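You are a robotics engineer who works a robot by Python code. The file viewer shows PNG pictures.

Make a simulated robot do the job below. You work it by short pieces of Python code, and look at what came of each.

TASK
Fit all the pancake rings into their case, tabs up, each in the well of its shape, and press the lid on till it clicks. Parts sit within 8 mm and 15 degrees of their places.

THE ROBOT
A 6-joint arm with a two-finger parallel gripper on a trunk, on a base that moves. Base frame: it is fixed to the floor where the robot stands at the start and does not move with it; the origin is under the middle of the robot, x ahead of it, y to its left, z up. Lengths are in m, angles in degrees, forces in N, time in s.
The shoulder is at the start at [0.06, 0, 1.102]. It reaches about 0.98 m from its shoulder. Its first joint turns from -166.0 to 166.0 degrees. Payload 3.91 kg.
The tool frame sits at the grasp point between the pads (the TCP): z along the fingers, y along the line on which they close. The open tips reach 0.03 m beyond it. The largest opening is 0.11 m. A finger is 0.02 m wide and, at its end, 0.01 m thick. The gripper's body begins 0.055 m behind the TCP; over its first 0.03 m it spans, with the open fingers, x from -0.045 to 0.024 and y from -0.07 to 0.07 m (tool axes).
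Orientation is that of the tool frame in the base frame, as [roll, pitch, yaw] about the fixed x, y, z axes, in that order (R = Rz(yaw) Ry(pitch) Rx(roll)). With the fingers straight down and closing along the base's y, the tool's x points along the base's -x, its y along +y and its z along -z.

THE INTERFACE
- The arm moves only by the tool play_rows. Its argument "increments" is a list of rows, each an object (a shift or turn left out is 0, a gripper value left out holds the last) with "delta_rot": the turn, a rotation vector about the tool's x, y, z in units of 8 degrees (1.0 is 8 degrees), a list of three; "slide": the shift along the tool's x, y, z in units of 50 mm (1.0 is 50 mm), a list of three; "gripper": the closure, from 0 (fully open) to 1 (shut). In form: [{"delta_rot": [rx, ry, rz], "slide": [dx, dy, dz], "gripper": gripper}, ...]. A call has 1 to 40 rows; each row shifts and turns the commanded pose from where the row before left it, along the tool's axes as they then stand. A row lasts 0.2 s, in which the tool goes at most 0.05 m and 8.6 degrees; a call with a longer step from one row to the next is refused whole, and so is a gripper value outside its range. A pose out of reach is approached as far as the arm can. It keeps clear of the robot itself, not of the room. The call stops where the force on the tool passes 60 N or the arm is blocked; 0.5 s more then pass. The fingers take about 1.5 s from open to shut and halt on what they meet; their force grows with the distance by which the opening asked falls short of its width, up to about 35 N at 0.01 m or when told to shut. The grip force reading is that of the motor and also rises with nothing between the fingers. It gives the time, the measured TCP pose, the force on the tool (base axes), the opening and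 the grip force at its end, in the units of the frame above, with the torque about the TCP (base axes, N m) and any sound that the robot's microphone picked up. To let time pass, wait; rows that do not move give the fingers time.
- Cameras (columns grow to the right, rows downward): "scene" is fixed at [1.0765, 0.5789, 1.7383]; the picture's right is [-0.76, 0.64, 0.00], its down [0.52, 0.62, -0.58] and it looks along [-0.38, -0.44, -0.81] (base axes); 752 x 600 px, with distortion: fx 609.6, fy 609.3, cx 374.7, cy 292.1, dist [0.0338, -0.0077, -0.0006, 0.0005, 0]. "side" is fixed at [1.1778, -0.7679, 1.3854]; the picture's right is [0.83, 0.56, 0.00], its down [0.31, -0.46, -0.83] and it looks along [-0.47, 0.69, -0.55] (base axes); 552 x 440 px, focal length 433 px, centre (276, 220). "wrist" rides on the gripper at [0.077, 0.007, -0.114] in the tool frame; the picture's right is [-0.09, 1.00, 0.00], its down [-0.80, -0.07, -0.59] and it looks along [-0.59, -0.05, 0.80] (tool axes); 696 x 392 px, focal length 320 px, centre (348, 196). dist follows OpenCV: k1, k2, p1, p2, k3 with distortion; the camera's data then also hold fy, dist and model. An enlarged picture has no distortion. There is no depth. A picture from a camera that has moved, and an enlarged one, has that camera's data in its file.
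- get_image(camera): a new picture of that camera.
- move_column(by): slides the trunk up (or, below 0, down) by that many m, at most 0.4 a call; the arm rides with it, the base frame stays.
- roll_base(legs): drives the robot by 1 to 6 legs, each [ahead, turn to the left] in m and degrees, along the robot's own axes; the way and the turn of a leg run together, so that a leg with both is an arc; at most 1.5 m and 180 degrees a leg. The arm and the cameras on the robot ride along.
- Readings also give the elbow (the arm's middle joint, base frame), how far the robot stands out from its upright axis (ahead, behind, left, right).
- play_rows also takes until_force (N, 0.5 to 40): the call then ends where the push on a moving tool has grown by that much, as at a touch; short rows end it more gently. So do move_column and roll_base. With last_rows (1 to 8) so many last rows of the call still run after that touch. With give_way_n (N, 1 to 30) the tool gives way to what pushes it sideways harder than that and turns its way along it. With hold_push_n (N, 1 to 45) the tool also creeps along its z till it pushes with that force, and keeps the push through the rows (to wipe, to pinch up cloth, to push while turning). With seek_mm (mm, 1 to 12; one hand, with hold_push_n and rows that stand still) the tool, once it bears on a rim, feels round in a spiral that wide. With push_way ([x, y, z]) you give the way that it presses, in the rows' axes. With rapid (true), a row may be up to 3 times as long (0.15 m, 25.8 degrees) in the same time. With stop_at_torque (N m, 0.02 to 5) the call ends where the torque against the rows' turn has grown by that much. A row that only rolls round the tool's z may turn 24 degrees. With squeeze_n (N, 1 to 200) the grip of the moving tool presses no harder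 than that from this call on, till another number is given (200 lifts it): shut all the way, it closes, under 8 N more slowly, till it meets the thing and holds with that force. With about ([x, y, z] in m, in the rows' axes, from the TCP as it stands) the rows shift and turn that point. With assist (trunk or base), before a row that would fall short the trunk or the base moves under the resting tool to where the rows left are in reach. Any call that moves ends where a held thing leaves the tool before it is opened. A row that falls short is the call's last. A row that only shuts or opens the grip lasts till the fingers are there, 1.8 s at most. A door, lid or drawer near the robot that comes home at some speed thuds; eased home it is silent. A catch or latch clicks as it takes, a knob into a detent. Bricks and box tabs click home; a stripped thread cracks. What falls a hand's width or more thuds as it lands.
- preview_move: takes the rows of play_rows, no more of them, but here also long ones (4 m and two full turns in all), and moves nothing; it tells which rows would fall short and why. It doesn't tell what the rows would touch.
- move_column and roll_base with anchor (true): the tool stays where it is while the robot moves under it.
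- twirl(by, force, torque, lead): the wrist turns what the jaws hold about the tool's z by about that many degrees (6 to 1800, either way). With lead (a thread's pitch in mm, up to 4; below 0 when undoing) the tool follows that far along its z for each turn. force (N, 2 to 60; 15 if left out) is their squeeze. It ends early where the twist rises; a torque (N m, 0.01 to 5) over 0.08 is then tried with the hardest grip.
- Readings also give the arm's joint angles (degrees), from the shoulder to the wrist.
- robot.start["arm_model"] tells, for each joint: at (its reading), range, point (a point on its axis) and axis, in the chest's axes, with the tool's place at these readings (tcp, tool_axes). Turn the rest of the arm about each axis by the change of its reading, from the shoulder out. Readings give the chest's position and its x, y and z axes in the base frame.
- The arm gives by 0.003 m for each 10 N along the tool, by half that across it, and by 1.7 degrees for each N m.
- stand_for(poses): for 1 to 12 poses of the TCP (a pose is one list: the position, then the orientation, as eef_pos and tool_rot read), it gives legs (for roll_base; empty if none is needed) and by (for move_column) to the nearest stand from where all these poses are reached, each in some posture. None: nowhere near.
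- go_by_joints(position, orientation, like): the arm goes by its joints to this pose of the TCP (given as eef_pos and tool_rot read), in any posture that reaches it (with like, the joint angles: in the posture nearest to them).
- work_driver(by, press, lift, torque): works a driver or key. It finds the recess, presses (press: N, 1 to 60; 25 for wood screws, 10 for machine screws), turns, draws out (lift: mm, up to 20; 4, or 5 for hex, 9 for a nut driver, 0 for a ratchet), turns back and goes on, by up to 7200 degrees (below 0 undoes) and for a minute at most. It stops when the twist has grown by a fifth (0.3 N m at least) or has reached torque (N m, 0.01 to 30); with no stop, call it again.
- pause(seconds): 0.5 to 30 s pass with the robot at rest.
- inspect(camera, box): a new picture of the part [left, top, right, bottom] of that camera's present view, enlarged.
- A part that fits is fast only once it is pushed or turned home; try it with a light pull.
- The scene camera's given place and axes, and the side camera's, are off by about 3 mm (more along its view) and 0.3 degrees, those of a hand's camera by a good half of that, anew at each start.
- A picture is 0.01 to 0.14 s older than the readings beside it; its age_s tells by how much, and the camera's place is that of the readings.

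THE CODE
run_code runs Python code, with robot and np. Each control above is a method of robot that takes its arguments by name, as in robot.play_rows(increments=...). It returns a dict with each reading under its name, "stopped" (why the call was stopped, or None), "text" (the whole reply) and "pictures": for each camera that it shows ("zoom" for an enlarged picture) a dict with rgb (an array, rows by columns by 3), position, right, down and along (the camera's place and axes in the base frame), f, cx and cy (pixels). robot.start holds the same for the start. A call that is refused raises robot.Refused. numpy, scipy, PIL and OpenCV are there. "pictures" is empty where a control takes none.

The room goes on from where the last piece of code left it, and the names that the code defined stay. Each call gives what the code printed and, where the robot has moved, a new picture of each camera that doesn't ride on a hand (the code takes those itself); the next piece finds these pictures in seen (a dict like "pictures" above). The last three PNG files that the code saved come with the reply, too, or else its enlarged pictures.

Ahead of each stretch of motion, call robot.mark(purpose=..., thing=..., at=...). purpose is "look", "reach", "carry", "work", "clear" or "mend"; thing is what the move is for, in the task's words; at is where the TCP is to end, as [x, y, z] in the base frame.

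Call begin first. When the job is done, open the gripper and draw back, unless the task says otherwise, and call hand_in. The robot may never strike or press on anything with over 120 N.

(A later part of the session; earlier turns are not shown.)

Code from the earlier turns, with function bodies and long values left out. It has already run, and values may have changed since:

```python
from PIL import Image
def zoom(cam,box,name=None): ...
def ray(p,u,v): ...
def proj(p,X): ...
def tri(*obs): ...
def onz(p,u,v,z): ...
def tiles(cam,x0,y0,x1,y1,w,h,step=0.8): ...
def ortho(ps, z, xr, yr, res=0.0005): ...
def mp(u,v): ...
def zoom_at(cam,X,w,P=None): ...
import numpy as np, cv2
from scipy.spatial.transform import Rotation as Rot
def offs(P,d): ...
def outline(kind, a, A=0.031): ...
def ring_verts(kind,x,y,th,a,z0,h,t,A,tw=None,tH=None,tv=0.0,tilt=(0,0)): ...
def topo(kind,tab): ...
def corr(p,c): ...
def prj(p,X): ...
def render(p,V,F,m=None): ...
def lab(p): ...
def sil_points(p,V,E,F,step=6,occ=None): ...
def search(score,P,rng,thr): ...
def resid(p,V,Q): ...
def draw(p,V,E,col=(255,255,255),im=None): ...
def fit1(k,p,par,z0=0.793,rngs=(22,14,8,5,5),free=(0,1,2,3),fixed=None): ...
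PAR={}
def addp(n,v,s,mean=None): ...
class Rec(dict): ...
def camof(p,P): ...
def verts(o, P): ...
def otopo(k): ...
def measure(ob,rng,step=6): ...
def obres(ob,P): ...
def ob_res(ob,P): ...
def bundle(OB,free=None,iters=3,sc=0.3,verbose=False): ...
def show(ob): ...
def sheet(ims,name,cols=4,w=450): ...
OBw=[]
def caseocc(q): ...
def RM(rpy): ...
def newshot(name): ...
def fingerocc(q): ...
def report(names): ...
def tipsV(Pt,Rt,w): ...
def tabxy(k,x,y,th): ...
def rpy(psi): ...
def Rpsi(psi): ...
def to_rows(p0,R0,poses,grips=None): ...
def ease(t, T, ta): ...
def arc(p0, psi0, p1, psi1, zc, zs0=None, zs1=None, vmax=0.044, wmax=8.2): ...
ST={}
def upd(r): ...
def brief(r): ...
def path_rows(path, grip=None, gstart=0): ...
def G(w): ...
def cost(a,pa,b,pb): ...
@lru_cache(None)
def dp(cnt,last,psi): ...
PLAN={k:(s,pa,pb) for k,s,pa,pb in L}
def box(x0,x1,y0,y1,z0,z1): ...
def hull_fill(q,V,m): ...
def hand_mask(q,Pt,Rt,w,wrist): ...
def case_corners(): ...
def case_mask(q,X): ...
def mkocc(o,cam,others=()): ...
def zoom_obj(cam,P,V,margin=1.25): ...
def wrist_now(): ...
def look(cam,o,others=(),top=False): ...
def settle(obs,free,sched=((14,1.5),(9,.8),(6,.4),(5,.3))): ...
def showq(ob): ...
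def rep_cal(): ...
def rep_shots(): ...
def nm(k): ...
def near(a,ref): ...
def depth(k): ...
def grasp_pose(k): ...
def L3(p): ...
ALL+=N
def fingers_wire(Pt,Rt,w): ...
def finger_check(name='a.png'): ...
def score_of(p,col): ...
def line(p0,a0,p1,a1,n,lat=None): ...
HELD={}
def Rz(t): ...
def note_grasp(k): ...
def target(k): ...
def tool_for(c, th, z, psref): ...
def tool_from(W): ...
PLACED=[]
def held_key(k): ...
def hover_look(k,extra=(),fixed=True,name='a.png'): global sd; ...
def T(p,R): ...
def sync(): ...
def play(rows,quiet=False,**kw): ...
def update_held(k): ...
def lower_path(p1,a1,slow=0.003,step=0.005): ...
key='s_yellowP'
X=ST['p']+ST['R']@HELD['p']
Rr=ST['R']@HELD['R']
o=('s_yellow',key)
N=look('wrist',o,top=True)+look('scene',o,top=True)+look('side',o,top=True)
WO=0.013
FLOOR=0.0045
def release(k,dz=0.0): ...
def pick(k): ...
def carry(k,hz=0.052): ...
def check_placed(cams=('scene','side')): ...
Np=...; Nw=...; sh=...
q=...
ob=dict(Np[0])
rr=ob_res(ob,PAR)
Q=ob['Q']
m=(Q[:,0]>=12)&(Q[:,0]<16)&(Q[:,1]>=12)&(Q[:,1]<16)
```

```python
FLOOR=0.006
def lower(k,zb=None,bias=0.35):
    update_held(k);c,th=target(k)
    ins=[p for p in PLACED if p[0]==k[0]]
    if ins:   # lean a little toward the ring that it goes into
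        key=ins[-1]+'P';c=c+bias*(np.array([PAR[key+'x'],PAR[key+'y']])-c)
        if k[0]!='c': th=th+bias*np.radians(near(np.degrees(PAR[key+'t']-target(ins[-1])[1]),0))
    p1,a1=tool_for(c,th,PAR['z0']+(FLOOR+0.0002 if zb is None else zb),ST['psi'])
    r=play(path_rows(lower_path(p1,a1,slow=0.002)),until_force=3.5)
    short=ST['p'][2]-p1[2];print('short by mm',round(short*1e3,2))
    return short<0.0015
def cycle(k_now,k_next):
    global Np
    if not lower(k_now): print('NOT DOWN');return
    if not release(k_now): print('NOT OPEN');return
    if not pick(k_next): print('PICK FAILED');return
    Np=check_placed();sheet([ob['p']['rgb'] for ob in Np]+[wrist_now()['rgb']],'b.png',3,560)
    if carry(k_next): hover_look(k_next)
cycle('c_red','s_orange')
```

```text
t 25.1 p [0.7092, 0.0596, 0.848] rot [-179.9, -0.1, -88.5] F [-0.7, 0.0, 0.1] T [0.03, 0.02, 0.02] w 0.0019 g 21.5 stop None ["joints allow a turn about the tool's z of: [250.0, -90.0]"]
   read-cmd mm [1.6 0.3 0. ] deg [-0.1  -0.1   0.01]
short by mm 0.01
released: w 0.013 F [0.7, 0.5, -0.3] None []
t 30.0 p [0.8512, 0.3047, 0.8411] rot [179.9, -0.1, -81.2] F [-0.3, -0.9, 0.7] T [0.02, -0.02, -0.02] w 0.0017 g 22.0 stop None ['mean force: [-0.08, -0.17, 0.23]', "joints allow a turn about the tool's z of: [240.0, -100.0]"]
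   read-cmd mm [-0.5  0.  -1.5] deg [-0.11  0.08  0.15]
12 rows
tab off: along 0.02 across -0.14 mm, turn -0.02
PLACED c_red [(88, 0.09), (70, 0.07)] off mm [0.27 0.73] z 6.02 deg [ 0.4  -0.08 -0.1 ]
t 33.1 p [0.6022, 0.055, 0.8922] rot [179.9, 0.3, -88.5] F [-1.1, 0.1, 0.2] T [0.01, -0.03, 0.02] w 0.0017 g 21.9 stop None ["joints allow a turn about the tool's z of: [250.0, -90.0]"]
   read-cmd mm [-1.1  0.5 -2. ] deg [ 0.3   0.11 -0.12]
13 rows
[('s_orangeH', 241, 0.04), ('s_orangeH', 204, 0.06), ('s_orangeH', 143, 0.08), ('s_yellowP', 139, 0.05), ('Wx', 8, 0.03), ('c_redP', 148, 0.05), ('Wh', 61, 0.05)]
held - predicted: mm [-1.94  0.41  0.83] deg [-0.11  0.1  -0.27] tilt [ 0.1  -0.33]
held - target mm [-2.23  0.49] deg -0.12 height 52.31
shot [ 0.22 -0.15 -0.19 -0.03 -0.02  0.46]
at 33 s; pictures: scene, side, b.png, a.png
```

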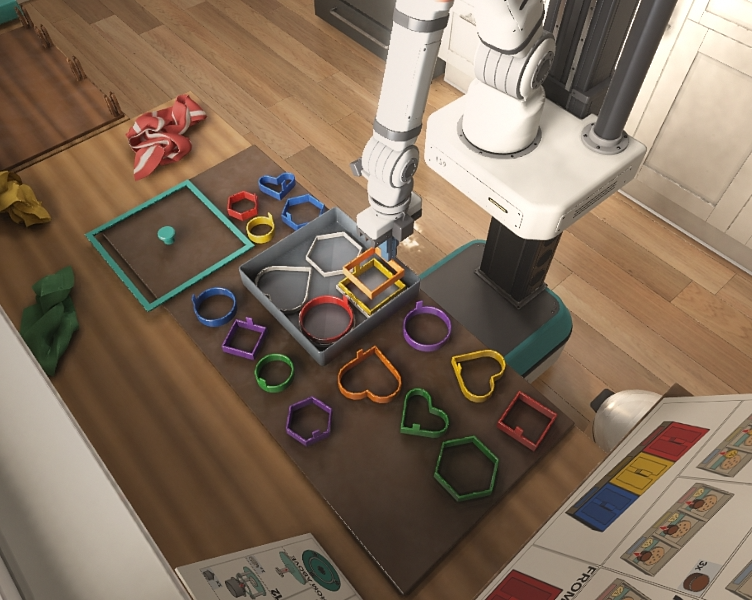

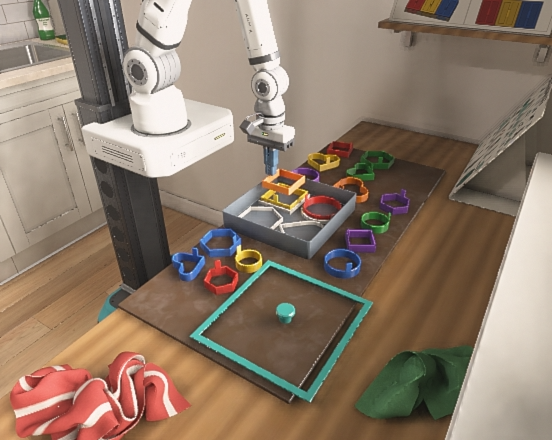

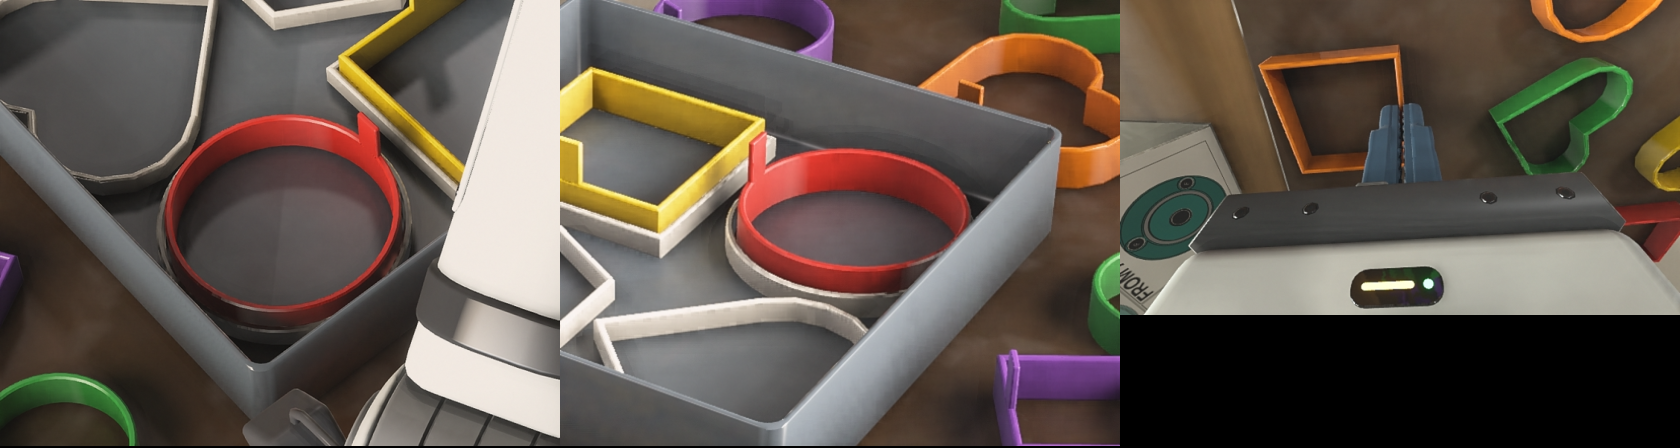

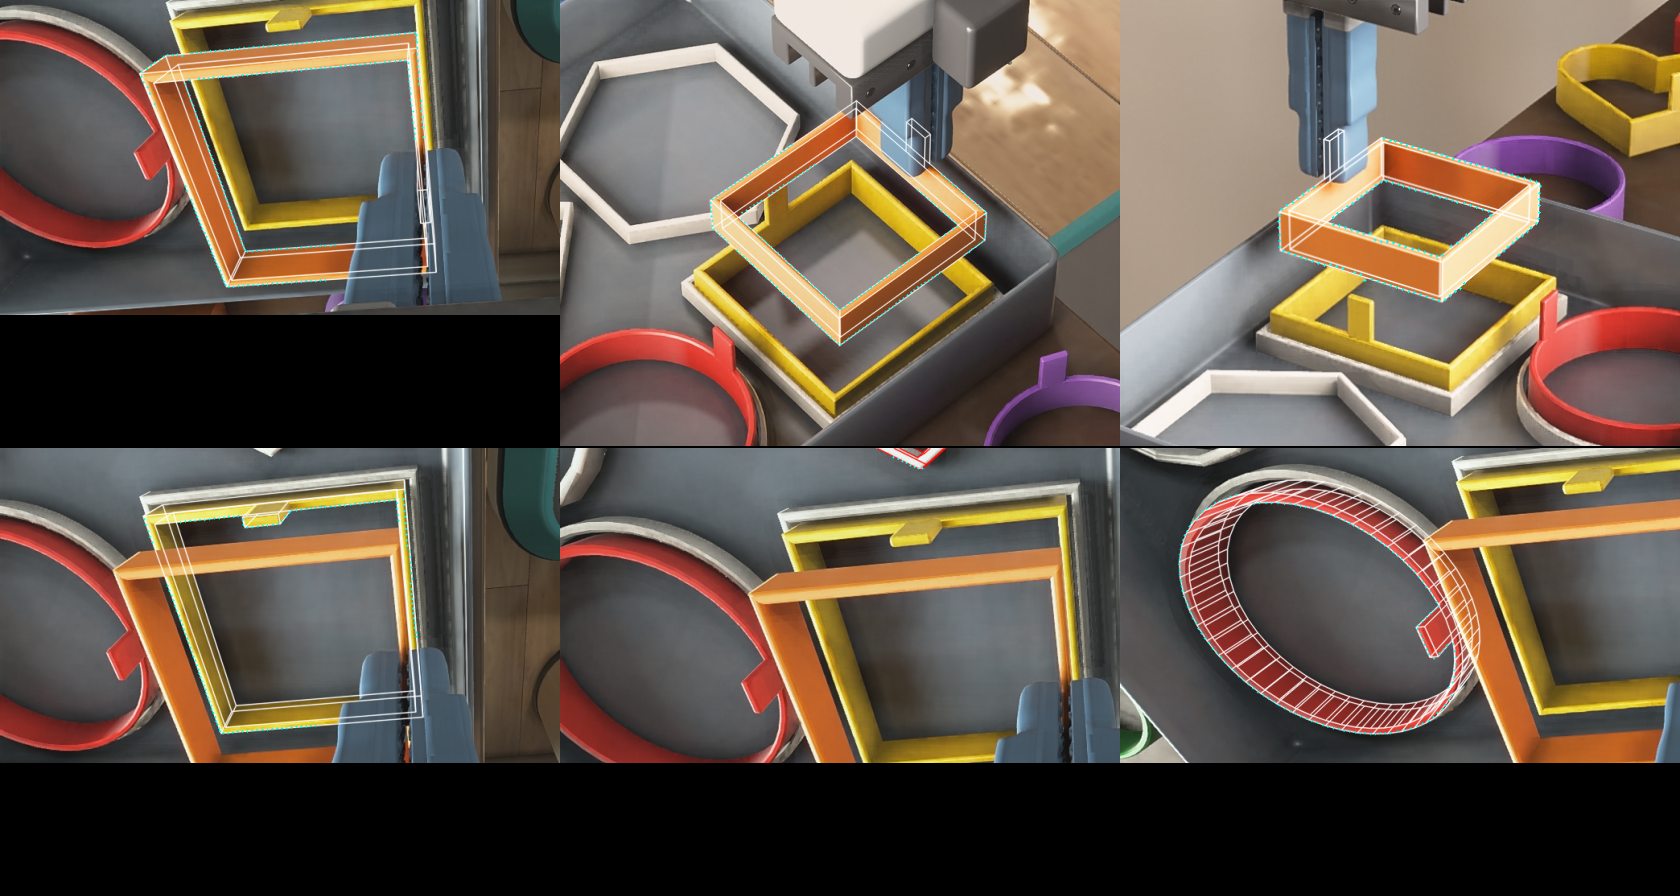

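```python
cycle('s_orange','s_red')
```

```text
t 35.7 p [0.6057, 0.0537, 0.8487] rot [179.9, 0.2, -88.5] F [0.2, -0.8, -0.8] T [-0.08, -0.02, 0.01] w 0.0017 g 21.6 stop None ["joints allow a turn about the tool's z of: [260.0, -90.0]"]
   read-cmd mm [ 0.3 -0.4  1.1] deg [ 0.2   0.11 -0.27]
short by mm 0.27
released: w 0.013 F [1.2, 0.1, -0.1] None []
t 40.7 p [0.6526, 0.4302, 0.8418] rot [179.9, -0.1, -77.4] F [0.7, -0.2, 0.5] T [0.01, -0.01, 0.01] w 0.0021 g 22.0 stop None ['mean force: [-0.17, -0.01, 0.06]', "joints allow a turn about the tool's z of: [220.0, -110.0]"]
   read-cmd mm [ 0.5 -0.9 -0.9] deg [-0.12  0.08 -0.11]
14 rows
tab off: along 0.25 across -0.07 mm, turn 0.02
PLACED s_orange [(141, 0.05), (69, 0.06)] off mm [ 1.4 -0.2] z 5.77 deg [ 0.15 -0.09  0.15]
t 44.0 p [0.6744, 0.056, 0.8945] rot [-179.9, -0.2, -88.3] F [-0.4, -0.6, -0.2] T [0.01, 0.0, 0.04] w 0.0021 g 21.7 stop None ["joints allow a turn about the tool's z of: [250.0, -90.0]"]
   read-cmd mm [-0.8 -0.3  0. ] deg [-0.2  -0.11  0.08]
14 rows
[('s_redH', 255, 0.12), ('s_redH', 121, 0.07), ('s_redH', 108, 0.08), ('s_orangeP', 123, 0.09), ('c_redP', 139, 0.08), ('Wh', 37, 0.06)]
held - predicted: mm [0.08 0.31 0.38] deg [ 0.06 -0.14 -0.11] tilt [-0.11 -0.13]
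held - target mm [-0.13  0.34] deg 0.08 height 52.37
shot [-0.26  0.53  0.27 -0.88 -0.54  0.6 ]
at 44 s; pictures: scene, side, b.png, a.png
```

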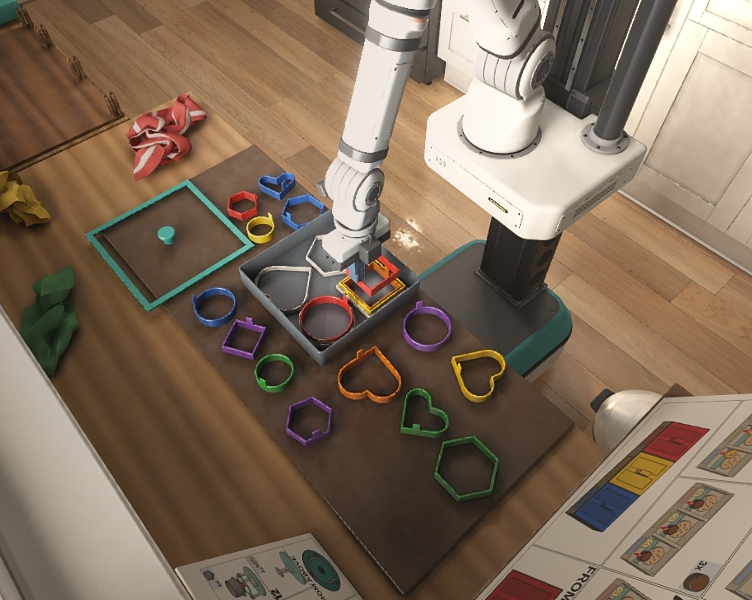

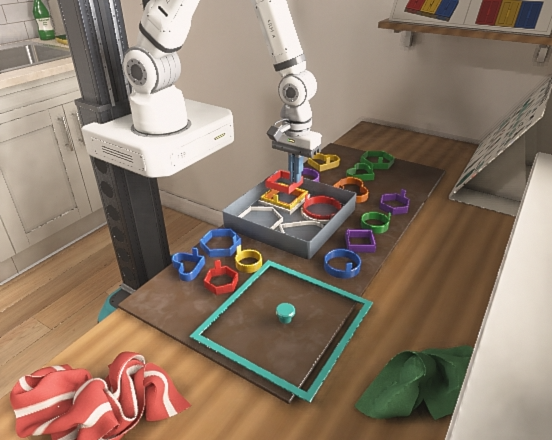

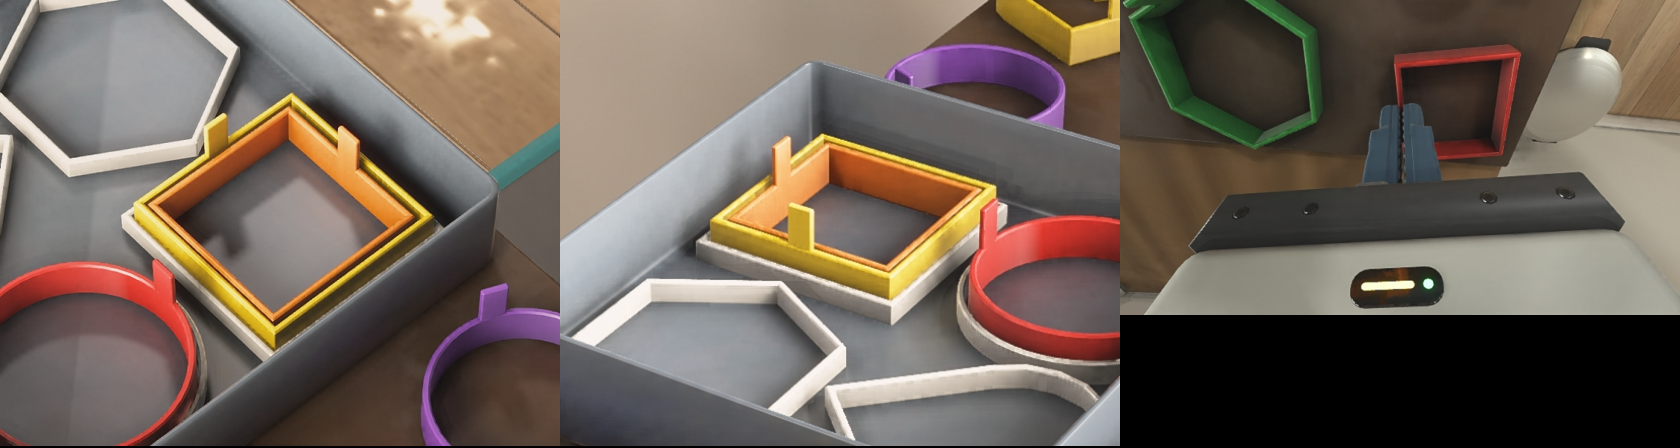

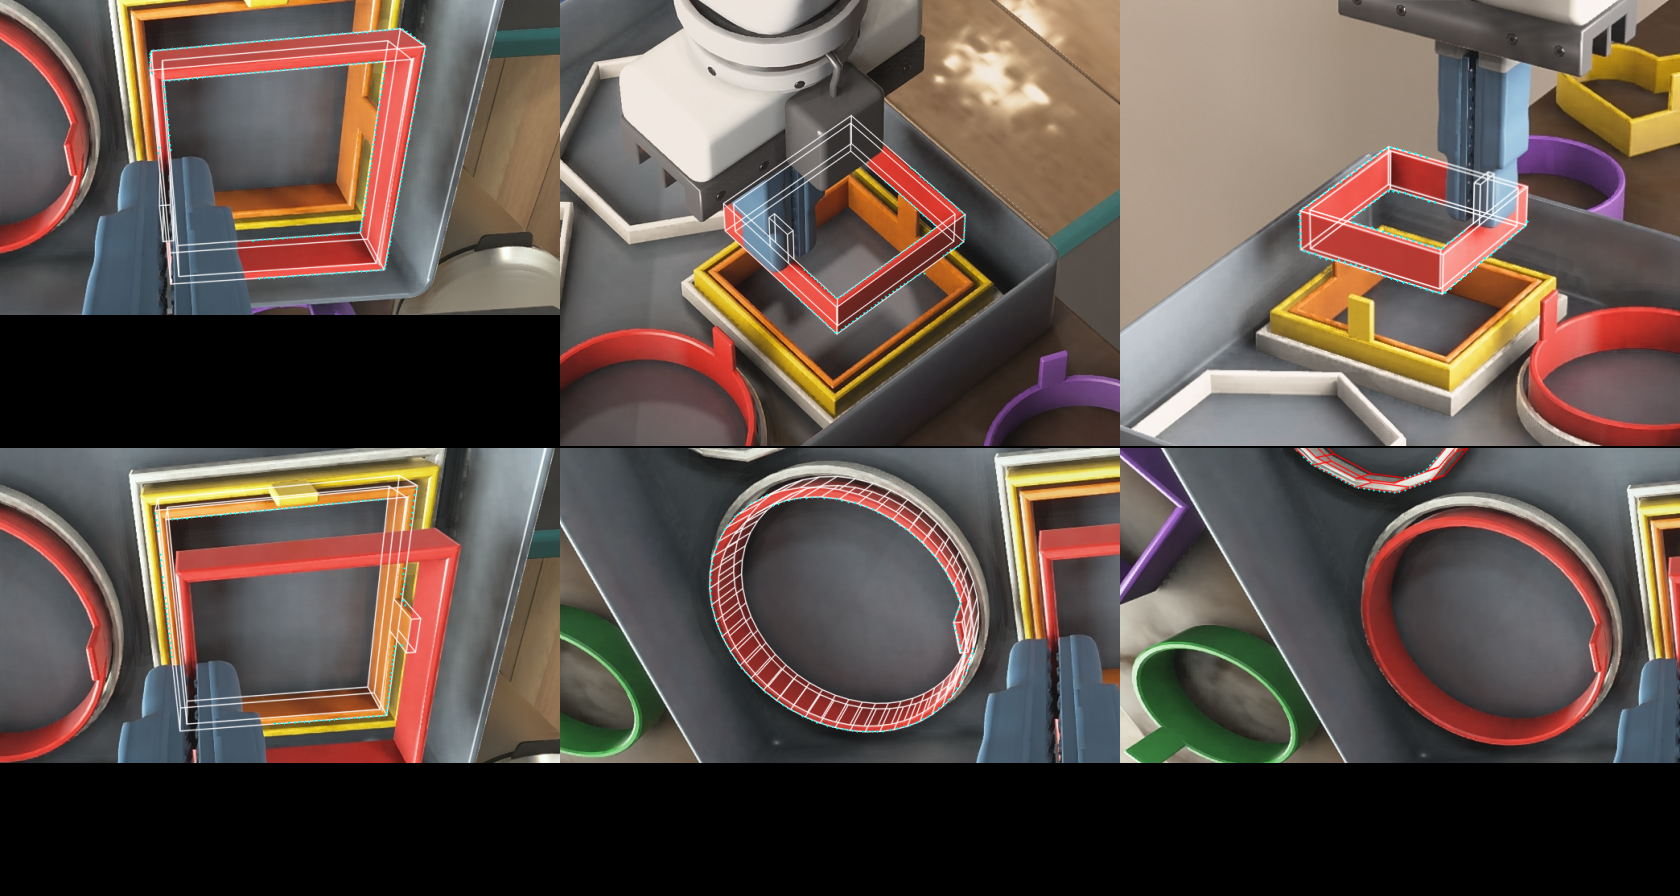

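```python
def update_held(k,g=0.65):
    key=k+'H';X=np.array([PAR[key+'x'],PAR[key+'y'],PAR['z0']+PAR[key+'z']])
    X0=ST['p']+ST['R']@HELD['p'];X[:2]=X0[:2]+g*(X-X0)[:2]
    Rr=Rz(PAR[key+'t'])@Rot.from_rotvec([PAR[key+'q'],-PAR[key+'p'],0]).as_matrix()
    HELD['p']=ST['R'].T@(X-ST['p']);HELD['R']=ST['R'].T@Rr
def carry(k,hz=0.052):
    c,th=target(k);hov,ps=tool_for(c,th,PAR['z0']+hz,PLAN[k][2]);gz=HELD['gz']
    robot.mark(purpose='carry',thing=nm(k),at=L3(hov-[0,0,hz-FLOOR]))
    path=arc(ST['p'],ST['psi'],hov,ps,gz+0.074,zs0=gz+0.056,zs1=gz+0.069)
    r=play(path_rows(path)+[{}]);print(len(path),'rows');return not r['stopped']
def lower(k,zb=None,bias=0.5):
    update_held(k);c,th=target(k)
    ins=[p for p in PLACED if p[0]==k[0]]
    if ins:   # lean a little toward the ring that it goes into
        key=ins[-1]+'P';c=c+bias*(np.array([PAR[key+'x'],PAR[key+'y']])-c)
        if k[0]!='c': th=th+bias*np.radians(near(np.degrees(PAR[key+'t']-target(ins[-1])[1]),0))
    print('aim off mm',np.round(1e3*(c-target(k)[0]),2))
    p1,a1=tool_for(c,th,PAR['z0']+(FLOOR+0.0002 if zb is None else zb),ST['psi'])
    r=play(path_rows(lower_path(p1,a1,slow=0.002)),until_force=3.5)
    short=ST['p'][2]-p1[2];print('short by mm',round(short*1e3,2))
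    return short<0.0015
cycle('s_red','s_purple')
```

```text
aim off mm [ 0.72 -0.12]
t 46.7 p [0.6761, 0.0561, 0.8488] rot [-179.8, -0.1, -88.4] F [0.4, -0.8, 0.4] T [-0.03, -0.01, -0.03] w 0.0021 g 21.1 stop None ["joints allow a turn about the tool's z of: [250.0, -90.0]"]
   read-cmd mm [0.2 0.2 0.5] deg [-0.09 -0.2  -0.03]
short by mm 0.12
released: w 0.0128 F [0.1, -0.5, -0.3] None []
t 50.8 p [0.8646, -0.0203, 0.8412] rot [179.9, 0.1, -57.2] F [0.3, -0.1, -0.9] T [-0.03, -0.01, 0.0] w 0.0017 g 21.7 stop None ['mean force: [-0.09, -0.17, -0.14]', "joints allow a turn about the tool's z of: [290.0, -40.0]"]
   read-cmd mm [-0.2 -0.1 -1.5] deg [0.03 0.14 0.15]
10 rows
tab off: along -0.00 across -0.06 mm, turn -0.02
PLACED s_red [(122, 0.06), (62, 0.07)] off mm [0.99 0.42] z 5.86 deg [ 0.17  0.21 -0.08]
t 55.4 p [0.6405, 0.0834, 0.8944] rot [179.9, 0.0, -178.2] F [-0.5, -0.1, 0.9] T [0.07, 0.0, -0.02] w 0.0017 g 21.8 stop None ["joints allow a turn about the tool's z of: [160.0, -180.0]"]
   read-cmd mm [-0.5 -0.6  0.1] deg [0.1  0.   0.19]
21 rows
[('s_purpleH', 248, 0.05), ('s_purpleH', 93, 0.09), ('s_purpleH', 104, 0.11), ('s_redP', 139, 0.05), ('Wx', 164, 0.04), ('c_redP', 15, 0.1), ('Wh', 64, 0.03)]
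held - predicted: mm [-0.64 -0.55  1.12] deg [0.14 0.03 0.26] tilt [0.03 0.27]
held - target mm [-0.78 -0.61] deg 0.18 height 53.13
shot [ 0.16  0.07 -0.7  -0.08 -0.38 -0.9 ]
at 55 s; pictures: scene, side, b.png, a.png
```

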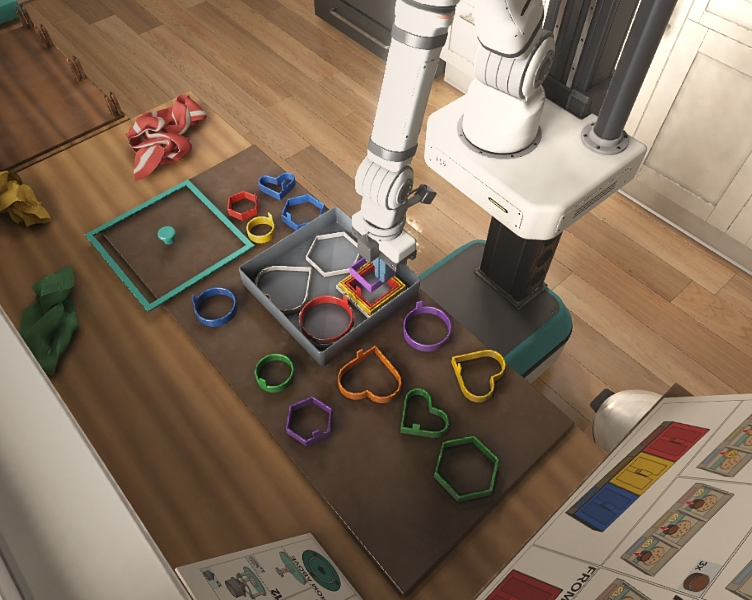

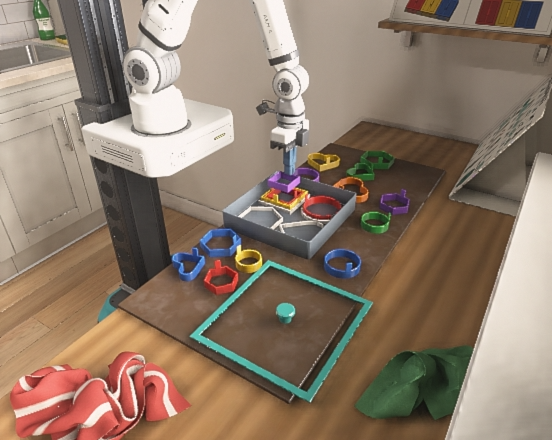

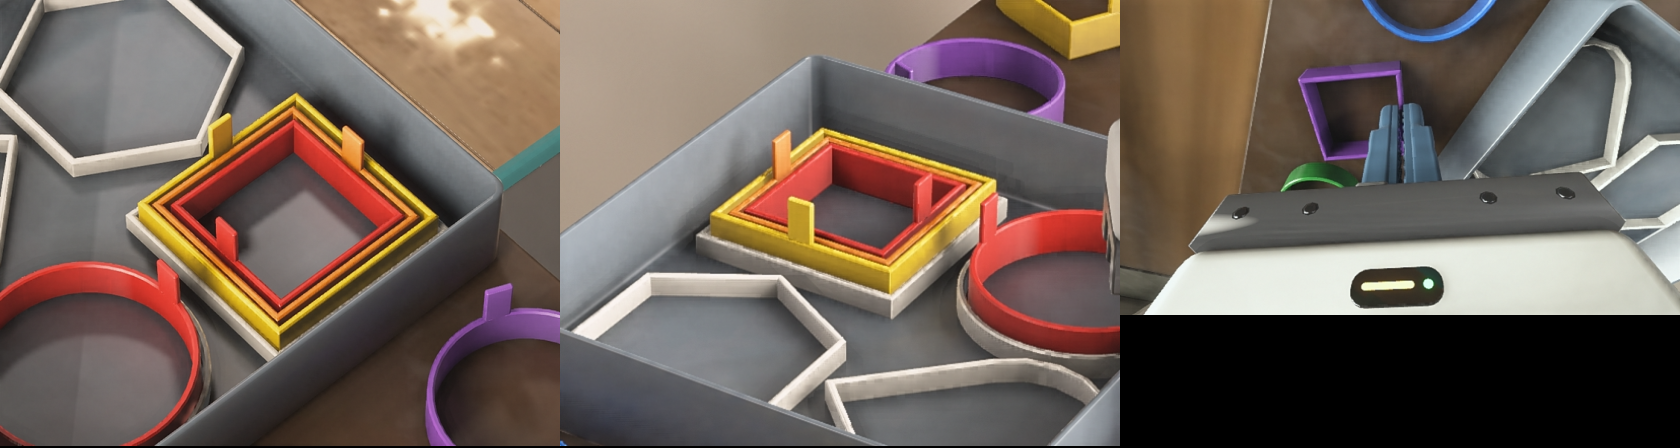

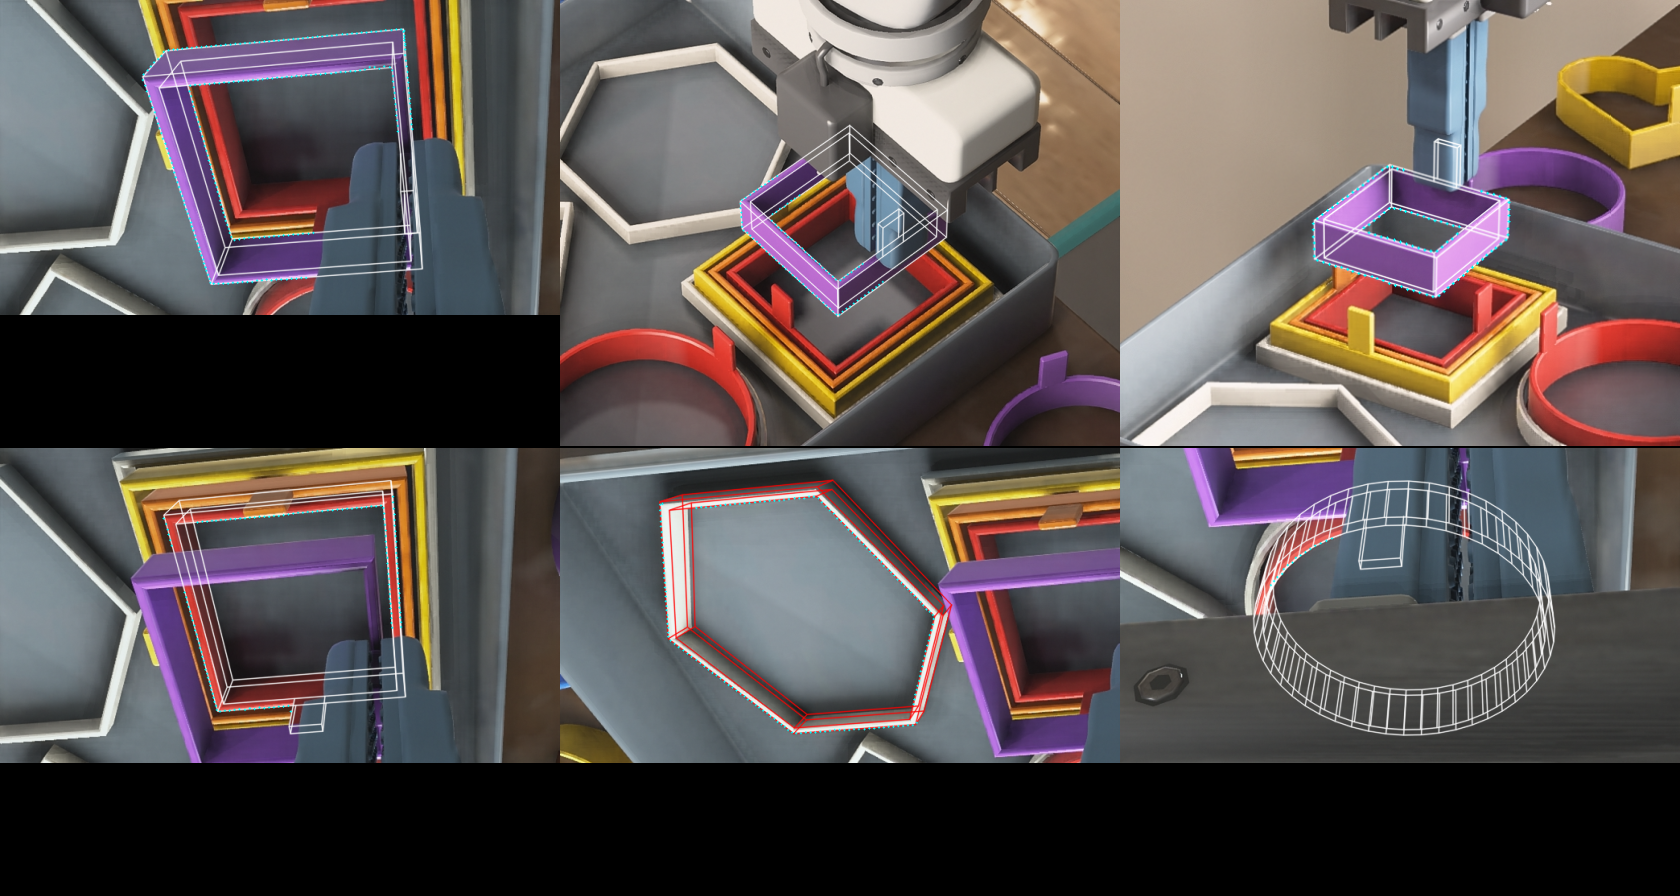

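```python
cycle('s_purple','c_purple')
```

```text
aim off mm [0.5 0.2]
t 57.9 p [0.6423, 0.0855, 0.8489] rot [-180.0, 0.1, -178.2] F [-0.2, 0.6, -0.5] T [0.0, -0.01, -0.01] w 0.0017 g 22.1 stop None ["joints allow a turn about the tool's z of: [160.0, -180.0]"]
   read-cmd mm [0.3 1.  1.5] deg [ 0.  -0.1  0.3]
short by mm 0.38
released: w 0.0128 F [-0.5, -0.7, -0.8] None []
t 62.0 p [0.6076, 0.1473, 0.8437] rot [-179.9, -0.2, 158.9] F [-0.2, -0.4, 0.6] T [0.03, -0.01, 0.0] w 0.0017 g 21.9 stop None ['mean force: [0.03, 0.05, 0.5]', "joints allow a turn about the tool's z of: [130.0, -220.0]"]
   read-cmd mm [-0.8 -1.7  1. ] deg [-0.02  0.22 -0.01]
8 rows
tab off: along 0.04 across -0.46 mm, turn 0.00
PLACED s_purple [(94, 0.07), (62, 0.08)] off mm [0.97 0.83] z 5.94 deg [ 0.05 -0.07 -0.13]
t 64.5 p [0.739, 0.0196, 0.896] rot [-179.8, -0.1, 158.5] F [0.4, 0.7, 0.3] T [-0.02, -0.02, 0.02] w 0.0017 g 22.0 stop None ["joints allow a turn about the tool's z of: [150.0, -190.0]"]
   read-cmd mm [ 0.5 -0.4  1.1] deg [-0.15  0.17 -0.1 ]
10 rows
[('c_purpleH', 223, 0.05), ('c_purpleH', 202, 0.05), ('c_purpleH', 108, 0.12), ('Wx', 144, 0.03), ('c_redP', 113, 0.11), ('Wh', 87, 0.07)]
held - predicted: mm [-0.97 -0.47 -0.41] deg [-0.1   0.32  0.16] tilt [0.33 0.17]
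held - target mm [-0.87 -0.49] deg -0.1 height 51.83
shot [ 0.14 -0.06 -0.52  0.59  0.18 -0.77]
at 65 s; pictures: scene, side, b.png, a.png
```

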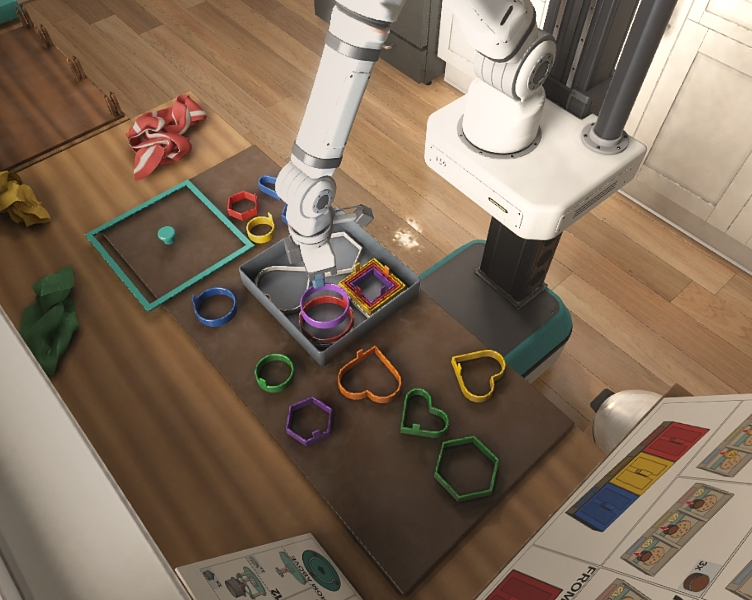

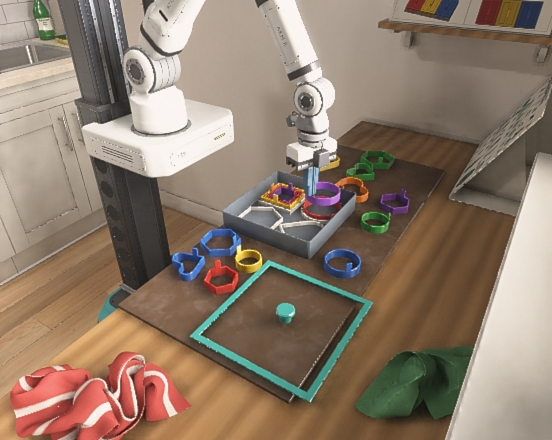

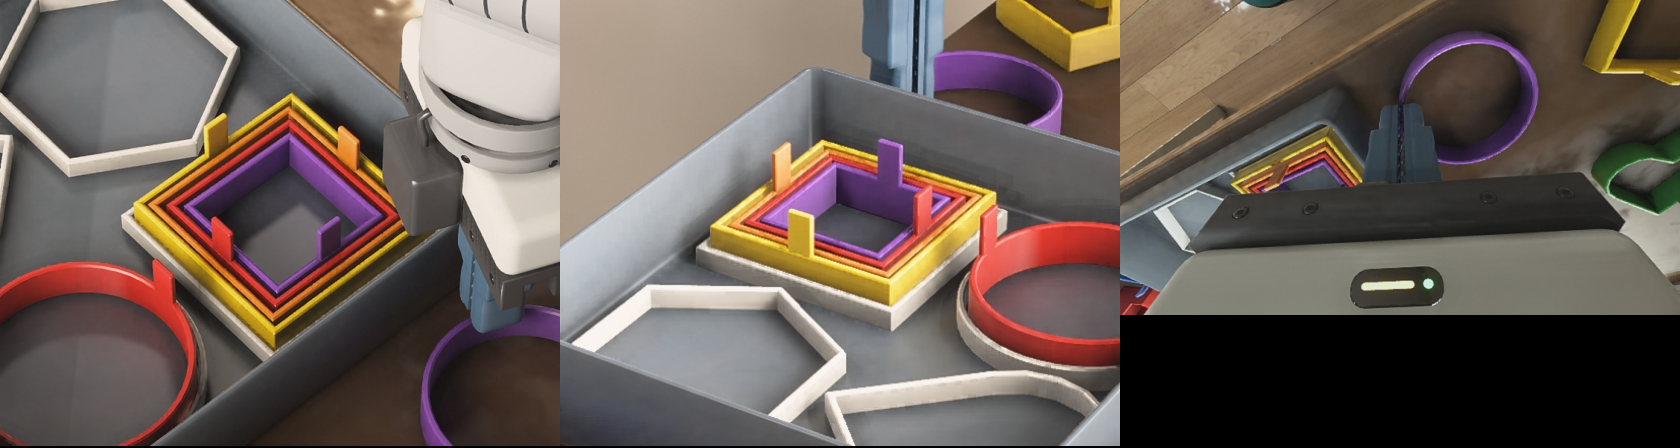

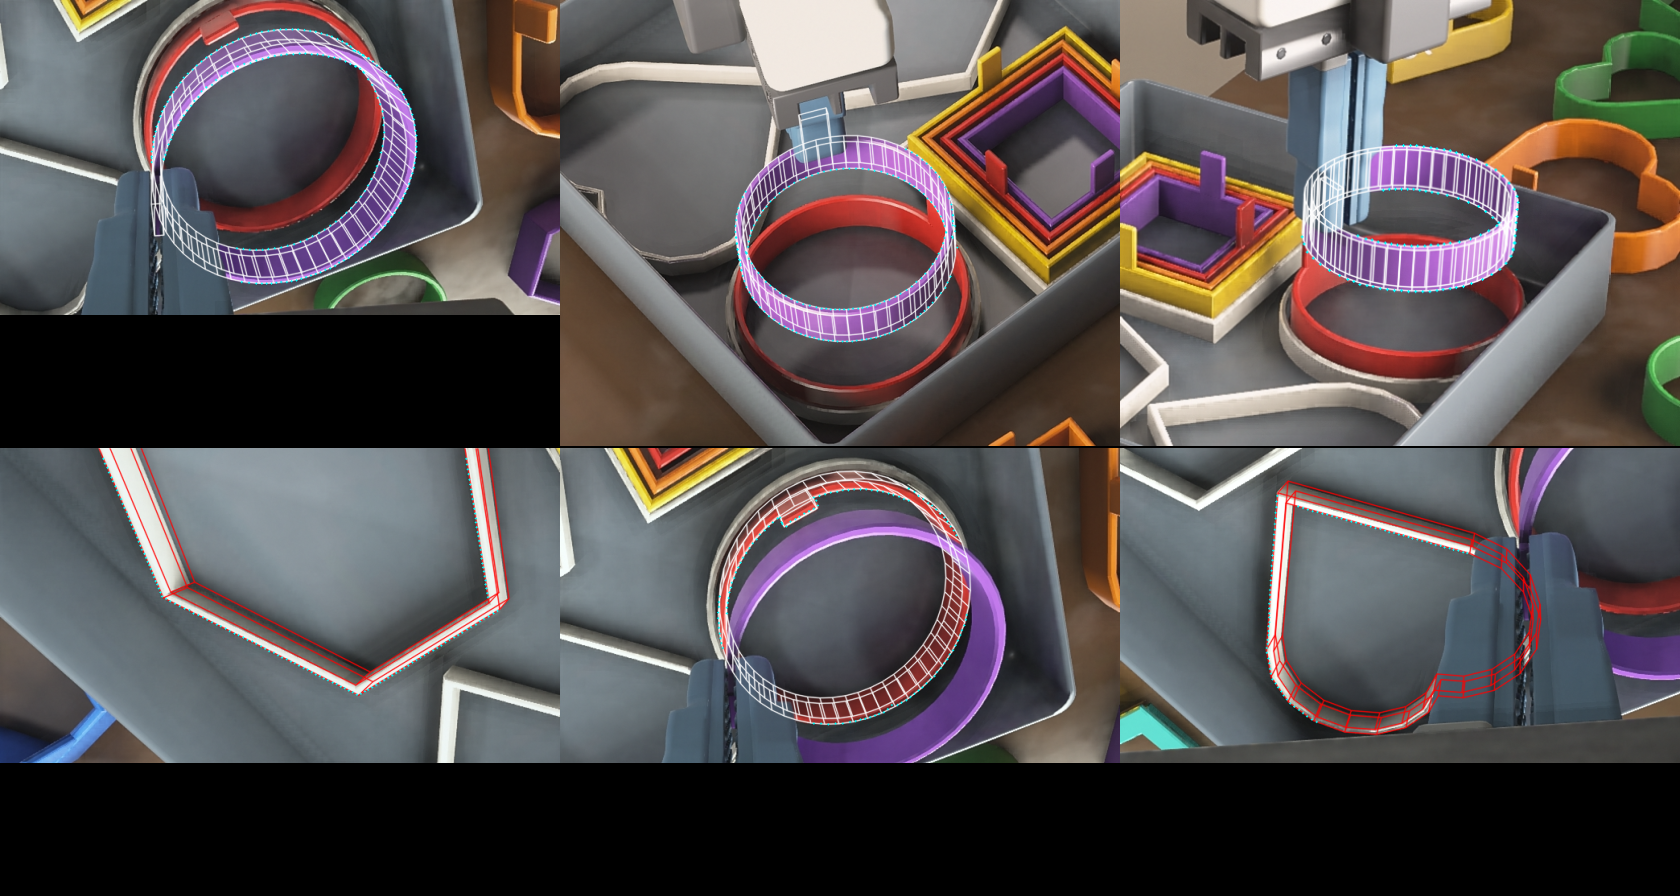

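```python
BIAS=np.array([-0.00035,-0.0004])
def lower(k,zb=None,bias=0.5):
    update_held(k);c,th=target(k)
    ins=[p for p in PLACED if p[0]==k[0]]
    if ins:   # lean a little toward the ring that it goes into
        key=ins[-1]+'P';c=c+bias*(np.array([PAR[key+'x'],PAR[key+'y']])-c)
        if k[0]!='c': th=th+bias*np.radians(near(np.degrees(PAR[key+'t']-target(ins[-1])[1]),0))
    print('aim off mm',np.round(1e3*(c-target(k)[0]),2))
    p1,a1=tool_for(c+BIAS,th,PAR['z0']+(FLOOR+0.0002 if zb is None else zb),ST['psi'])
    r=play(path_rows(lower_path(p1,a1,slow=0.002)),until_force=3.5)
    short=ST['p'][2]-p1[2];print('short by mm',round(short*1e3,2))
    return short<0.0015
cycle('c_purple','h_orange')
```

```text
aim off mm [0.11 0.31]
t 67.1 p [0.7388, 0.0197, 0.8492] rot [-179.9, -0.1, 158.6] F [-0.4, 0.5, 1.9] T [0.07, 0.07, 0.04] w 0.0017 g 21.4 stop None ["joints allow a turn about the tool's z of: [150.0, -190.0]"]
   read-cmd mm [-0.1 -0.4 -0.3] deg [-0.06  0.13 -0.08]
short by mm -0.09
released: w 0.0129 F [0.4, 0.4, -0.5] None []
t 71.6 p [0.7556, 0.159, 0.8415] rot [-179.9, -0.2, 176.7] F [-0.3, 0.0, -0.5] T [0.03, 0.03, 0.01] w 0.0015 g 21.5 stop None ['mean force: [-0.15, -0.04, 0.14]', "joints allow a turn about the tool's z of: [150.0, -190.0]"]
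   read-cmd mm [-0.6  0.6 -1.2] deg [-0.09  0.21  0.16]
9 rows
tab off: along 0.16 across 0.14 mm, turn -0.02
PLACED c_purple [(30, 0.07), (57, 0.07)] off mm [-0.17 -0.28] z 6.0 deg [-0.14 -0.01  0.02]
t 74.3 p [0.734, -0.0793, 0.8945] rot [179.9, 0.3, 136.7] F [0.1, -0.6, -0.4] T [-0.02, 0.06, -0.01] w 0.0015 g 21.4 stop None ["joints allow a turn about the tool's z of: [140.0, -200.0]"]
   read-cmd mm [0.1 0.  0.1] deg [-0.13 -0.29  0.12]
11 rows
[('h_orangeH', 246, 0.04), ('h_orangeH', 261, 0.05), ('h_orangeH', 160, 0.1), ('Wx', 103, 0.05), ('c_purpleP', 45, 0.04), ('Wh', 118, 0.04)]
held - predicted: mm [ 0.01 -1.41  1.88] deg [-0.02 -0.03  0.16] tilt [-0.06  0.23]
held - target mm [-0.02 -1.48] deg -0.02 height 53.92
shot [-0.41  0.42 -0.25 -0.46 -0.8  -0.23]
at 74 s; pictures: scene, side, b.png, a.png
```

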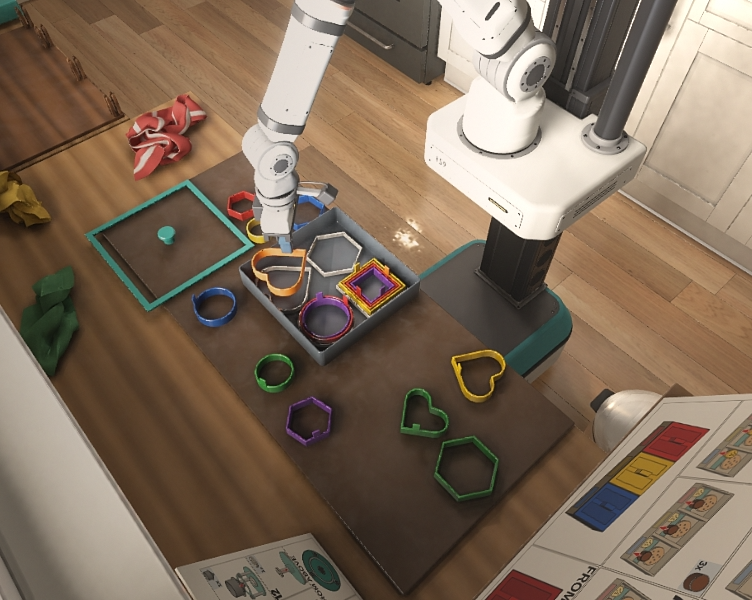

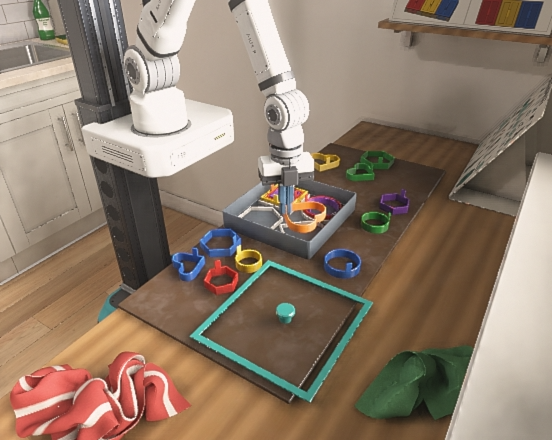

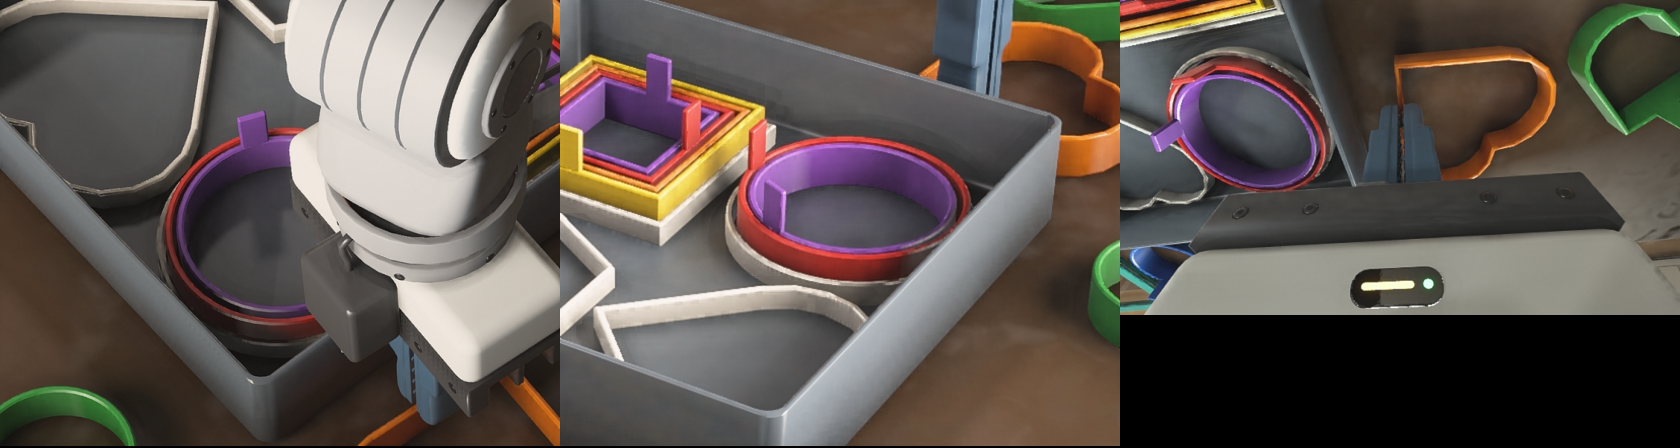

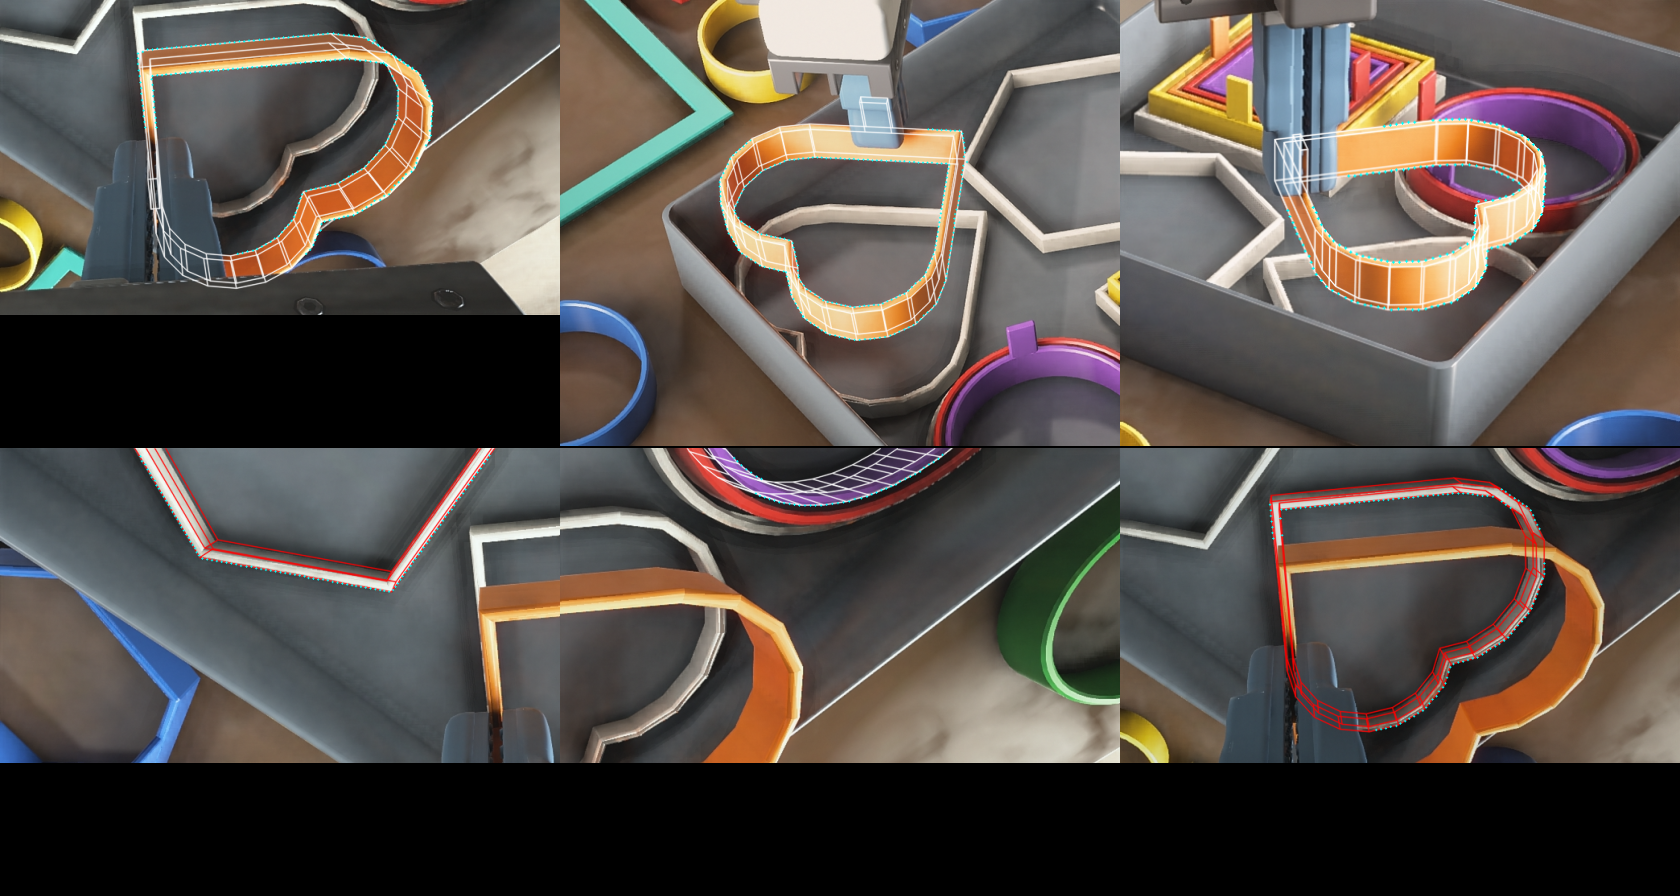

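```python
BIAS=np.array([-0.00018,-0.00012])
cycle('h_orange','x_green')
```

```text
aim off mm [0. 0.]
t 77.6 p [0.7335, -0.0775, 0.846] rot [179.9, 0.2, 136.7] F [-0.2, -0.2, 1.1] T [-0.01, 0.08, 0.02] w 0.0015 g 21.6 stop stopped in row 12: the force on the tool changed by as much as was asked; the commanded pose now lies on the row's line, as far along as the tool got ["joints allow a turn about the tool's z of: [140.0, -200.0]", "stopped in row 12: the force on the tool changed by as much as was asked; the commanded pose now lies on the row's line, as far along as the tool got"]
   read-cmd mm [-0.3  1.  -0.7] deg [-0.06 -0.21  0.08]
short by mm -0.7
released: w 0.0128 F [0.4, 0.4, 0.1] None []
t 82.9 p [0.7762, 0.3791, 0.8434] rot [180.0, -0.1, -148.3] F [-0.2, -0.6, 0.8] T [0.02, 0.0, -0.02] w 0.0018 g 22.2 stop None ['mean force: [-0.19, 0.17, 0.33]', "joints allow a turn about the tool's z of: [160.0, -170.0]"]
   read-cmd mm [ 1.4 -0.1  0.8] deg [-0.05  0.09  0.06]
16 rows
tab off: along -0.27 across -0.21 mm, turn -0.01
PLACED h_orange [(125, 0.05), (45, 0.04)] off mm [ 0.14 -0.11] z 5.89 deg [ 0.02  0.05 -0.3 ]
t 86.7 p [0.6683, -0.0944, 0.8937] rot [179.9, -0.1, -148.3] F [0.9, -0.3, -0.7] T [-0.02, 0.02, -0.02] w 0.0018 g 21.6 stop None ["joints allow a turn about the tool's z of: [210.0, -120.0]"]
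   read-cmd mm [ 0.1  1.  -1.1] deg [0.03 0.14 0.1 ]
17 rows
[('x_greenH', 251, 0.09), ('x_greenH', 201, 0.05), ('x_greenH', 132, 0.16), ('s_purpleP', 112, 0.06), ('Wx', 114, 0.07), ('c_purpleP', 0, 0), ('h_orangeP', 14, 0.08)]
held - predicted: mm [-0.13 -1.11 -0.26] deg [ 0.06  0.01 -0.09] tilt [-0.01 -0.09]
held - target mm [-0.1  -0.88] deg 0.09 height 51.47
shot [-0.55 -0.17  0.    0.41 -1.21  0.03]
at 87 s; pictures: scene, side, b.png, a.png
```

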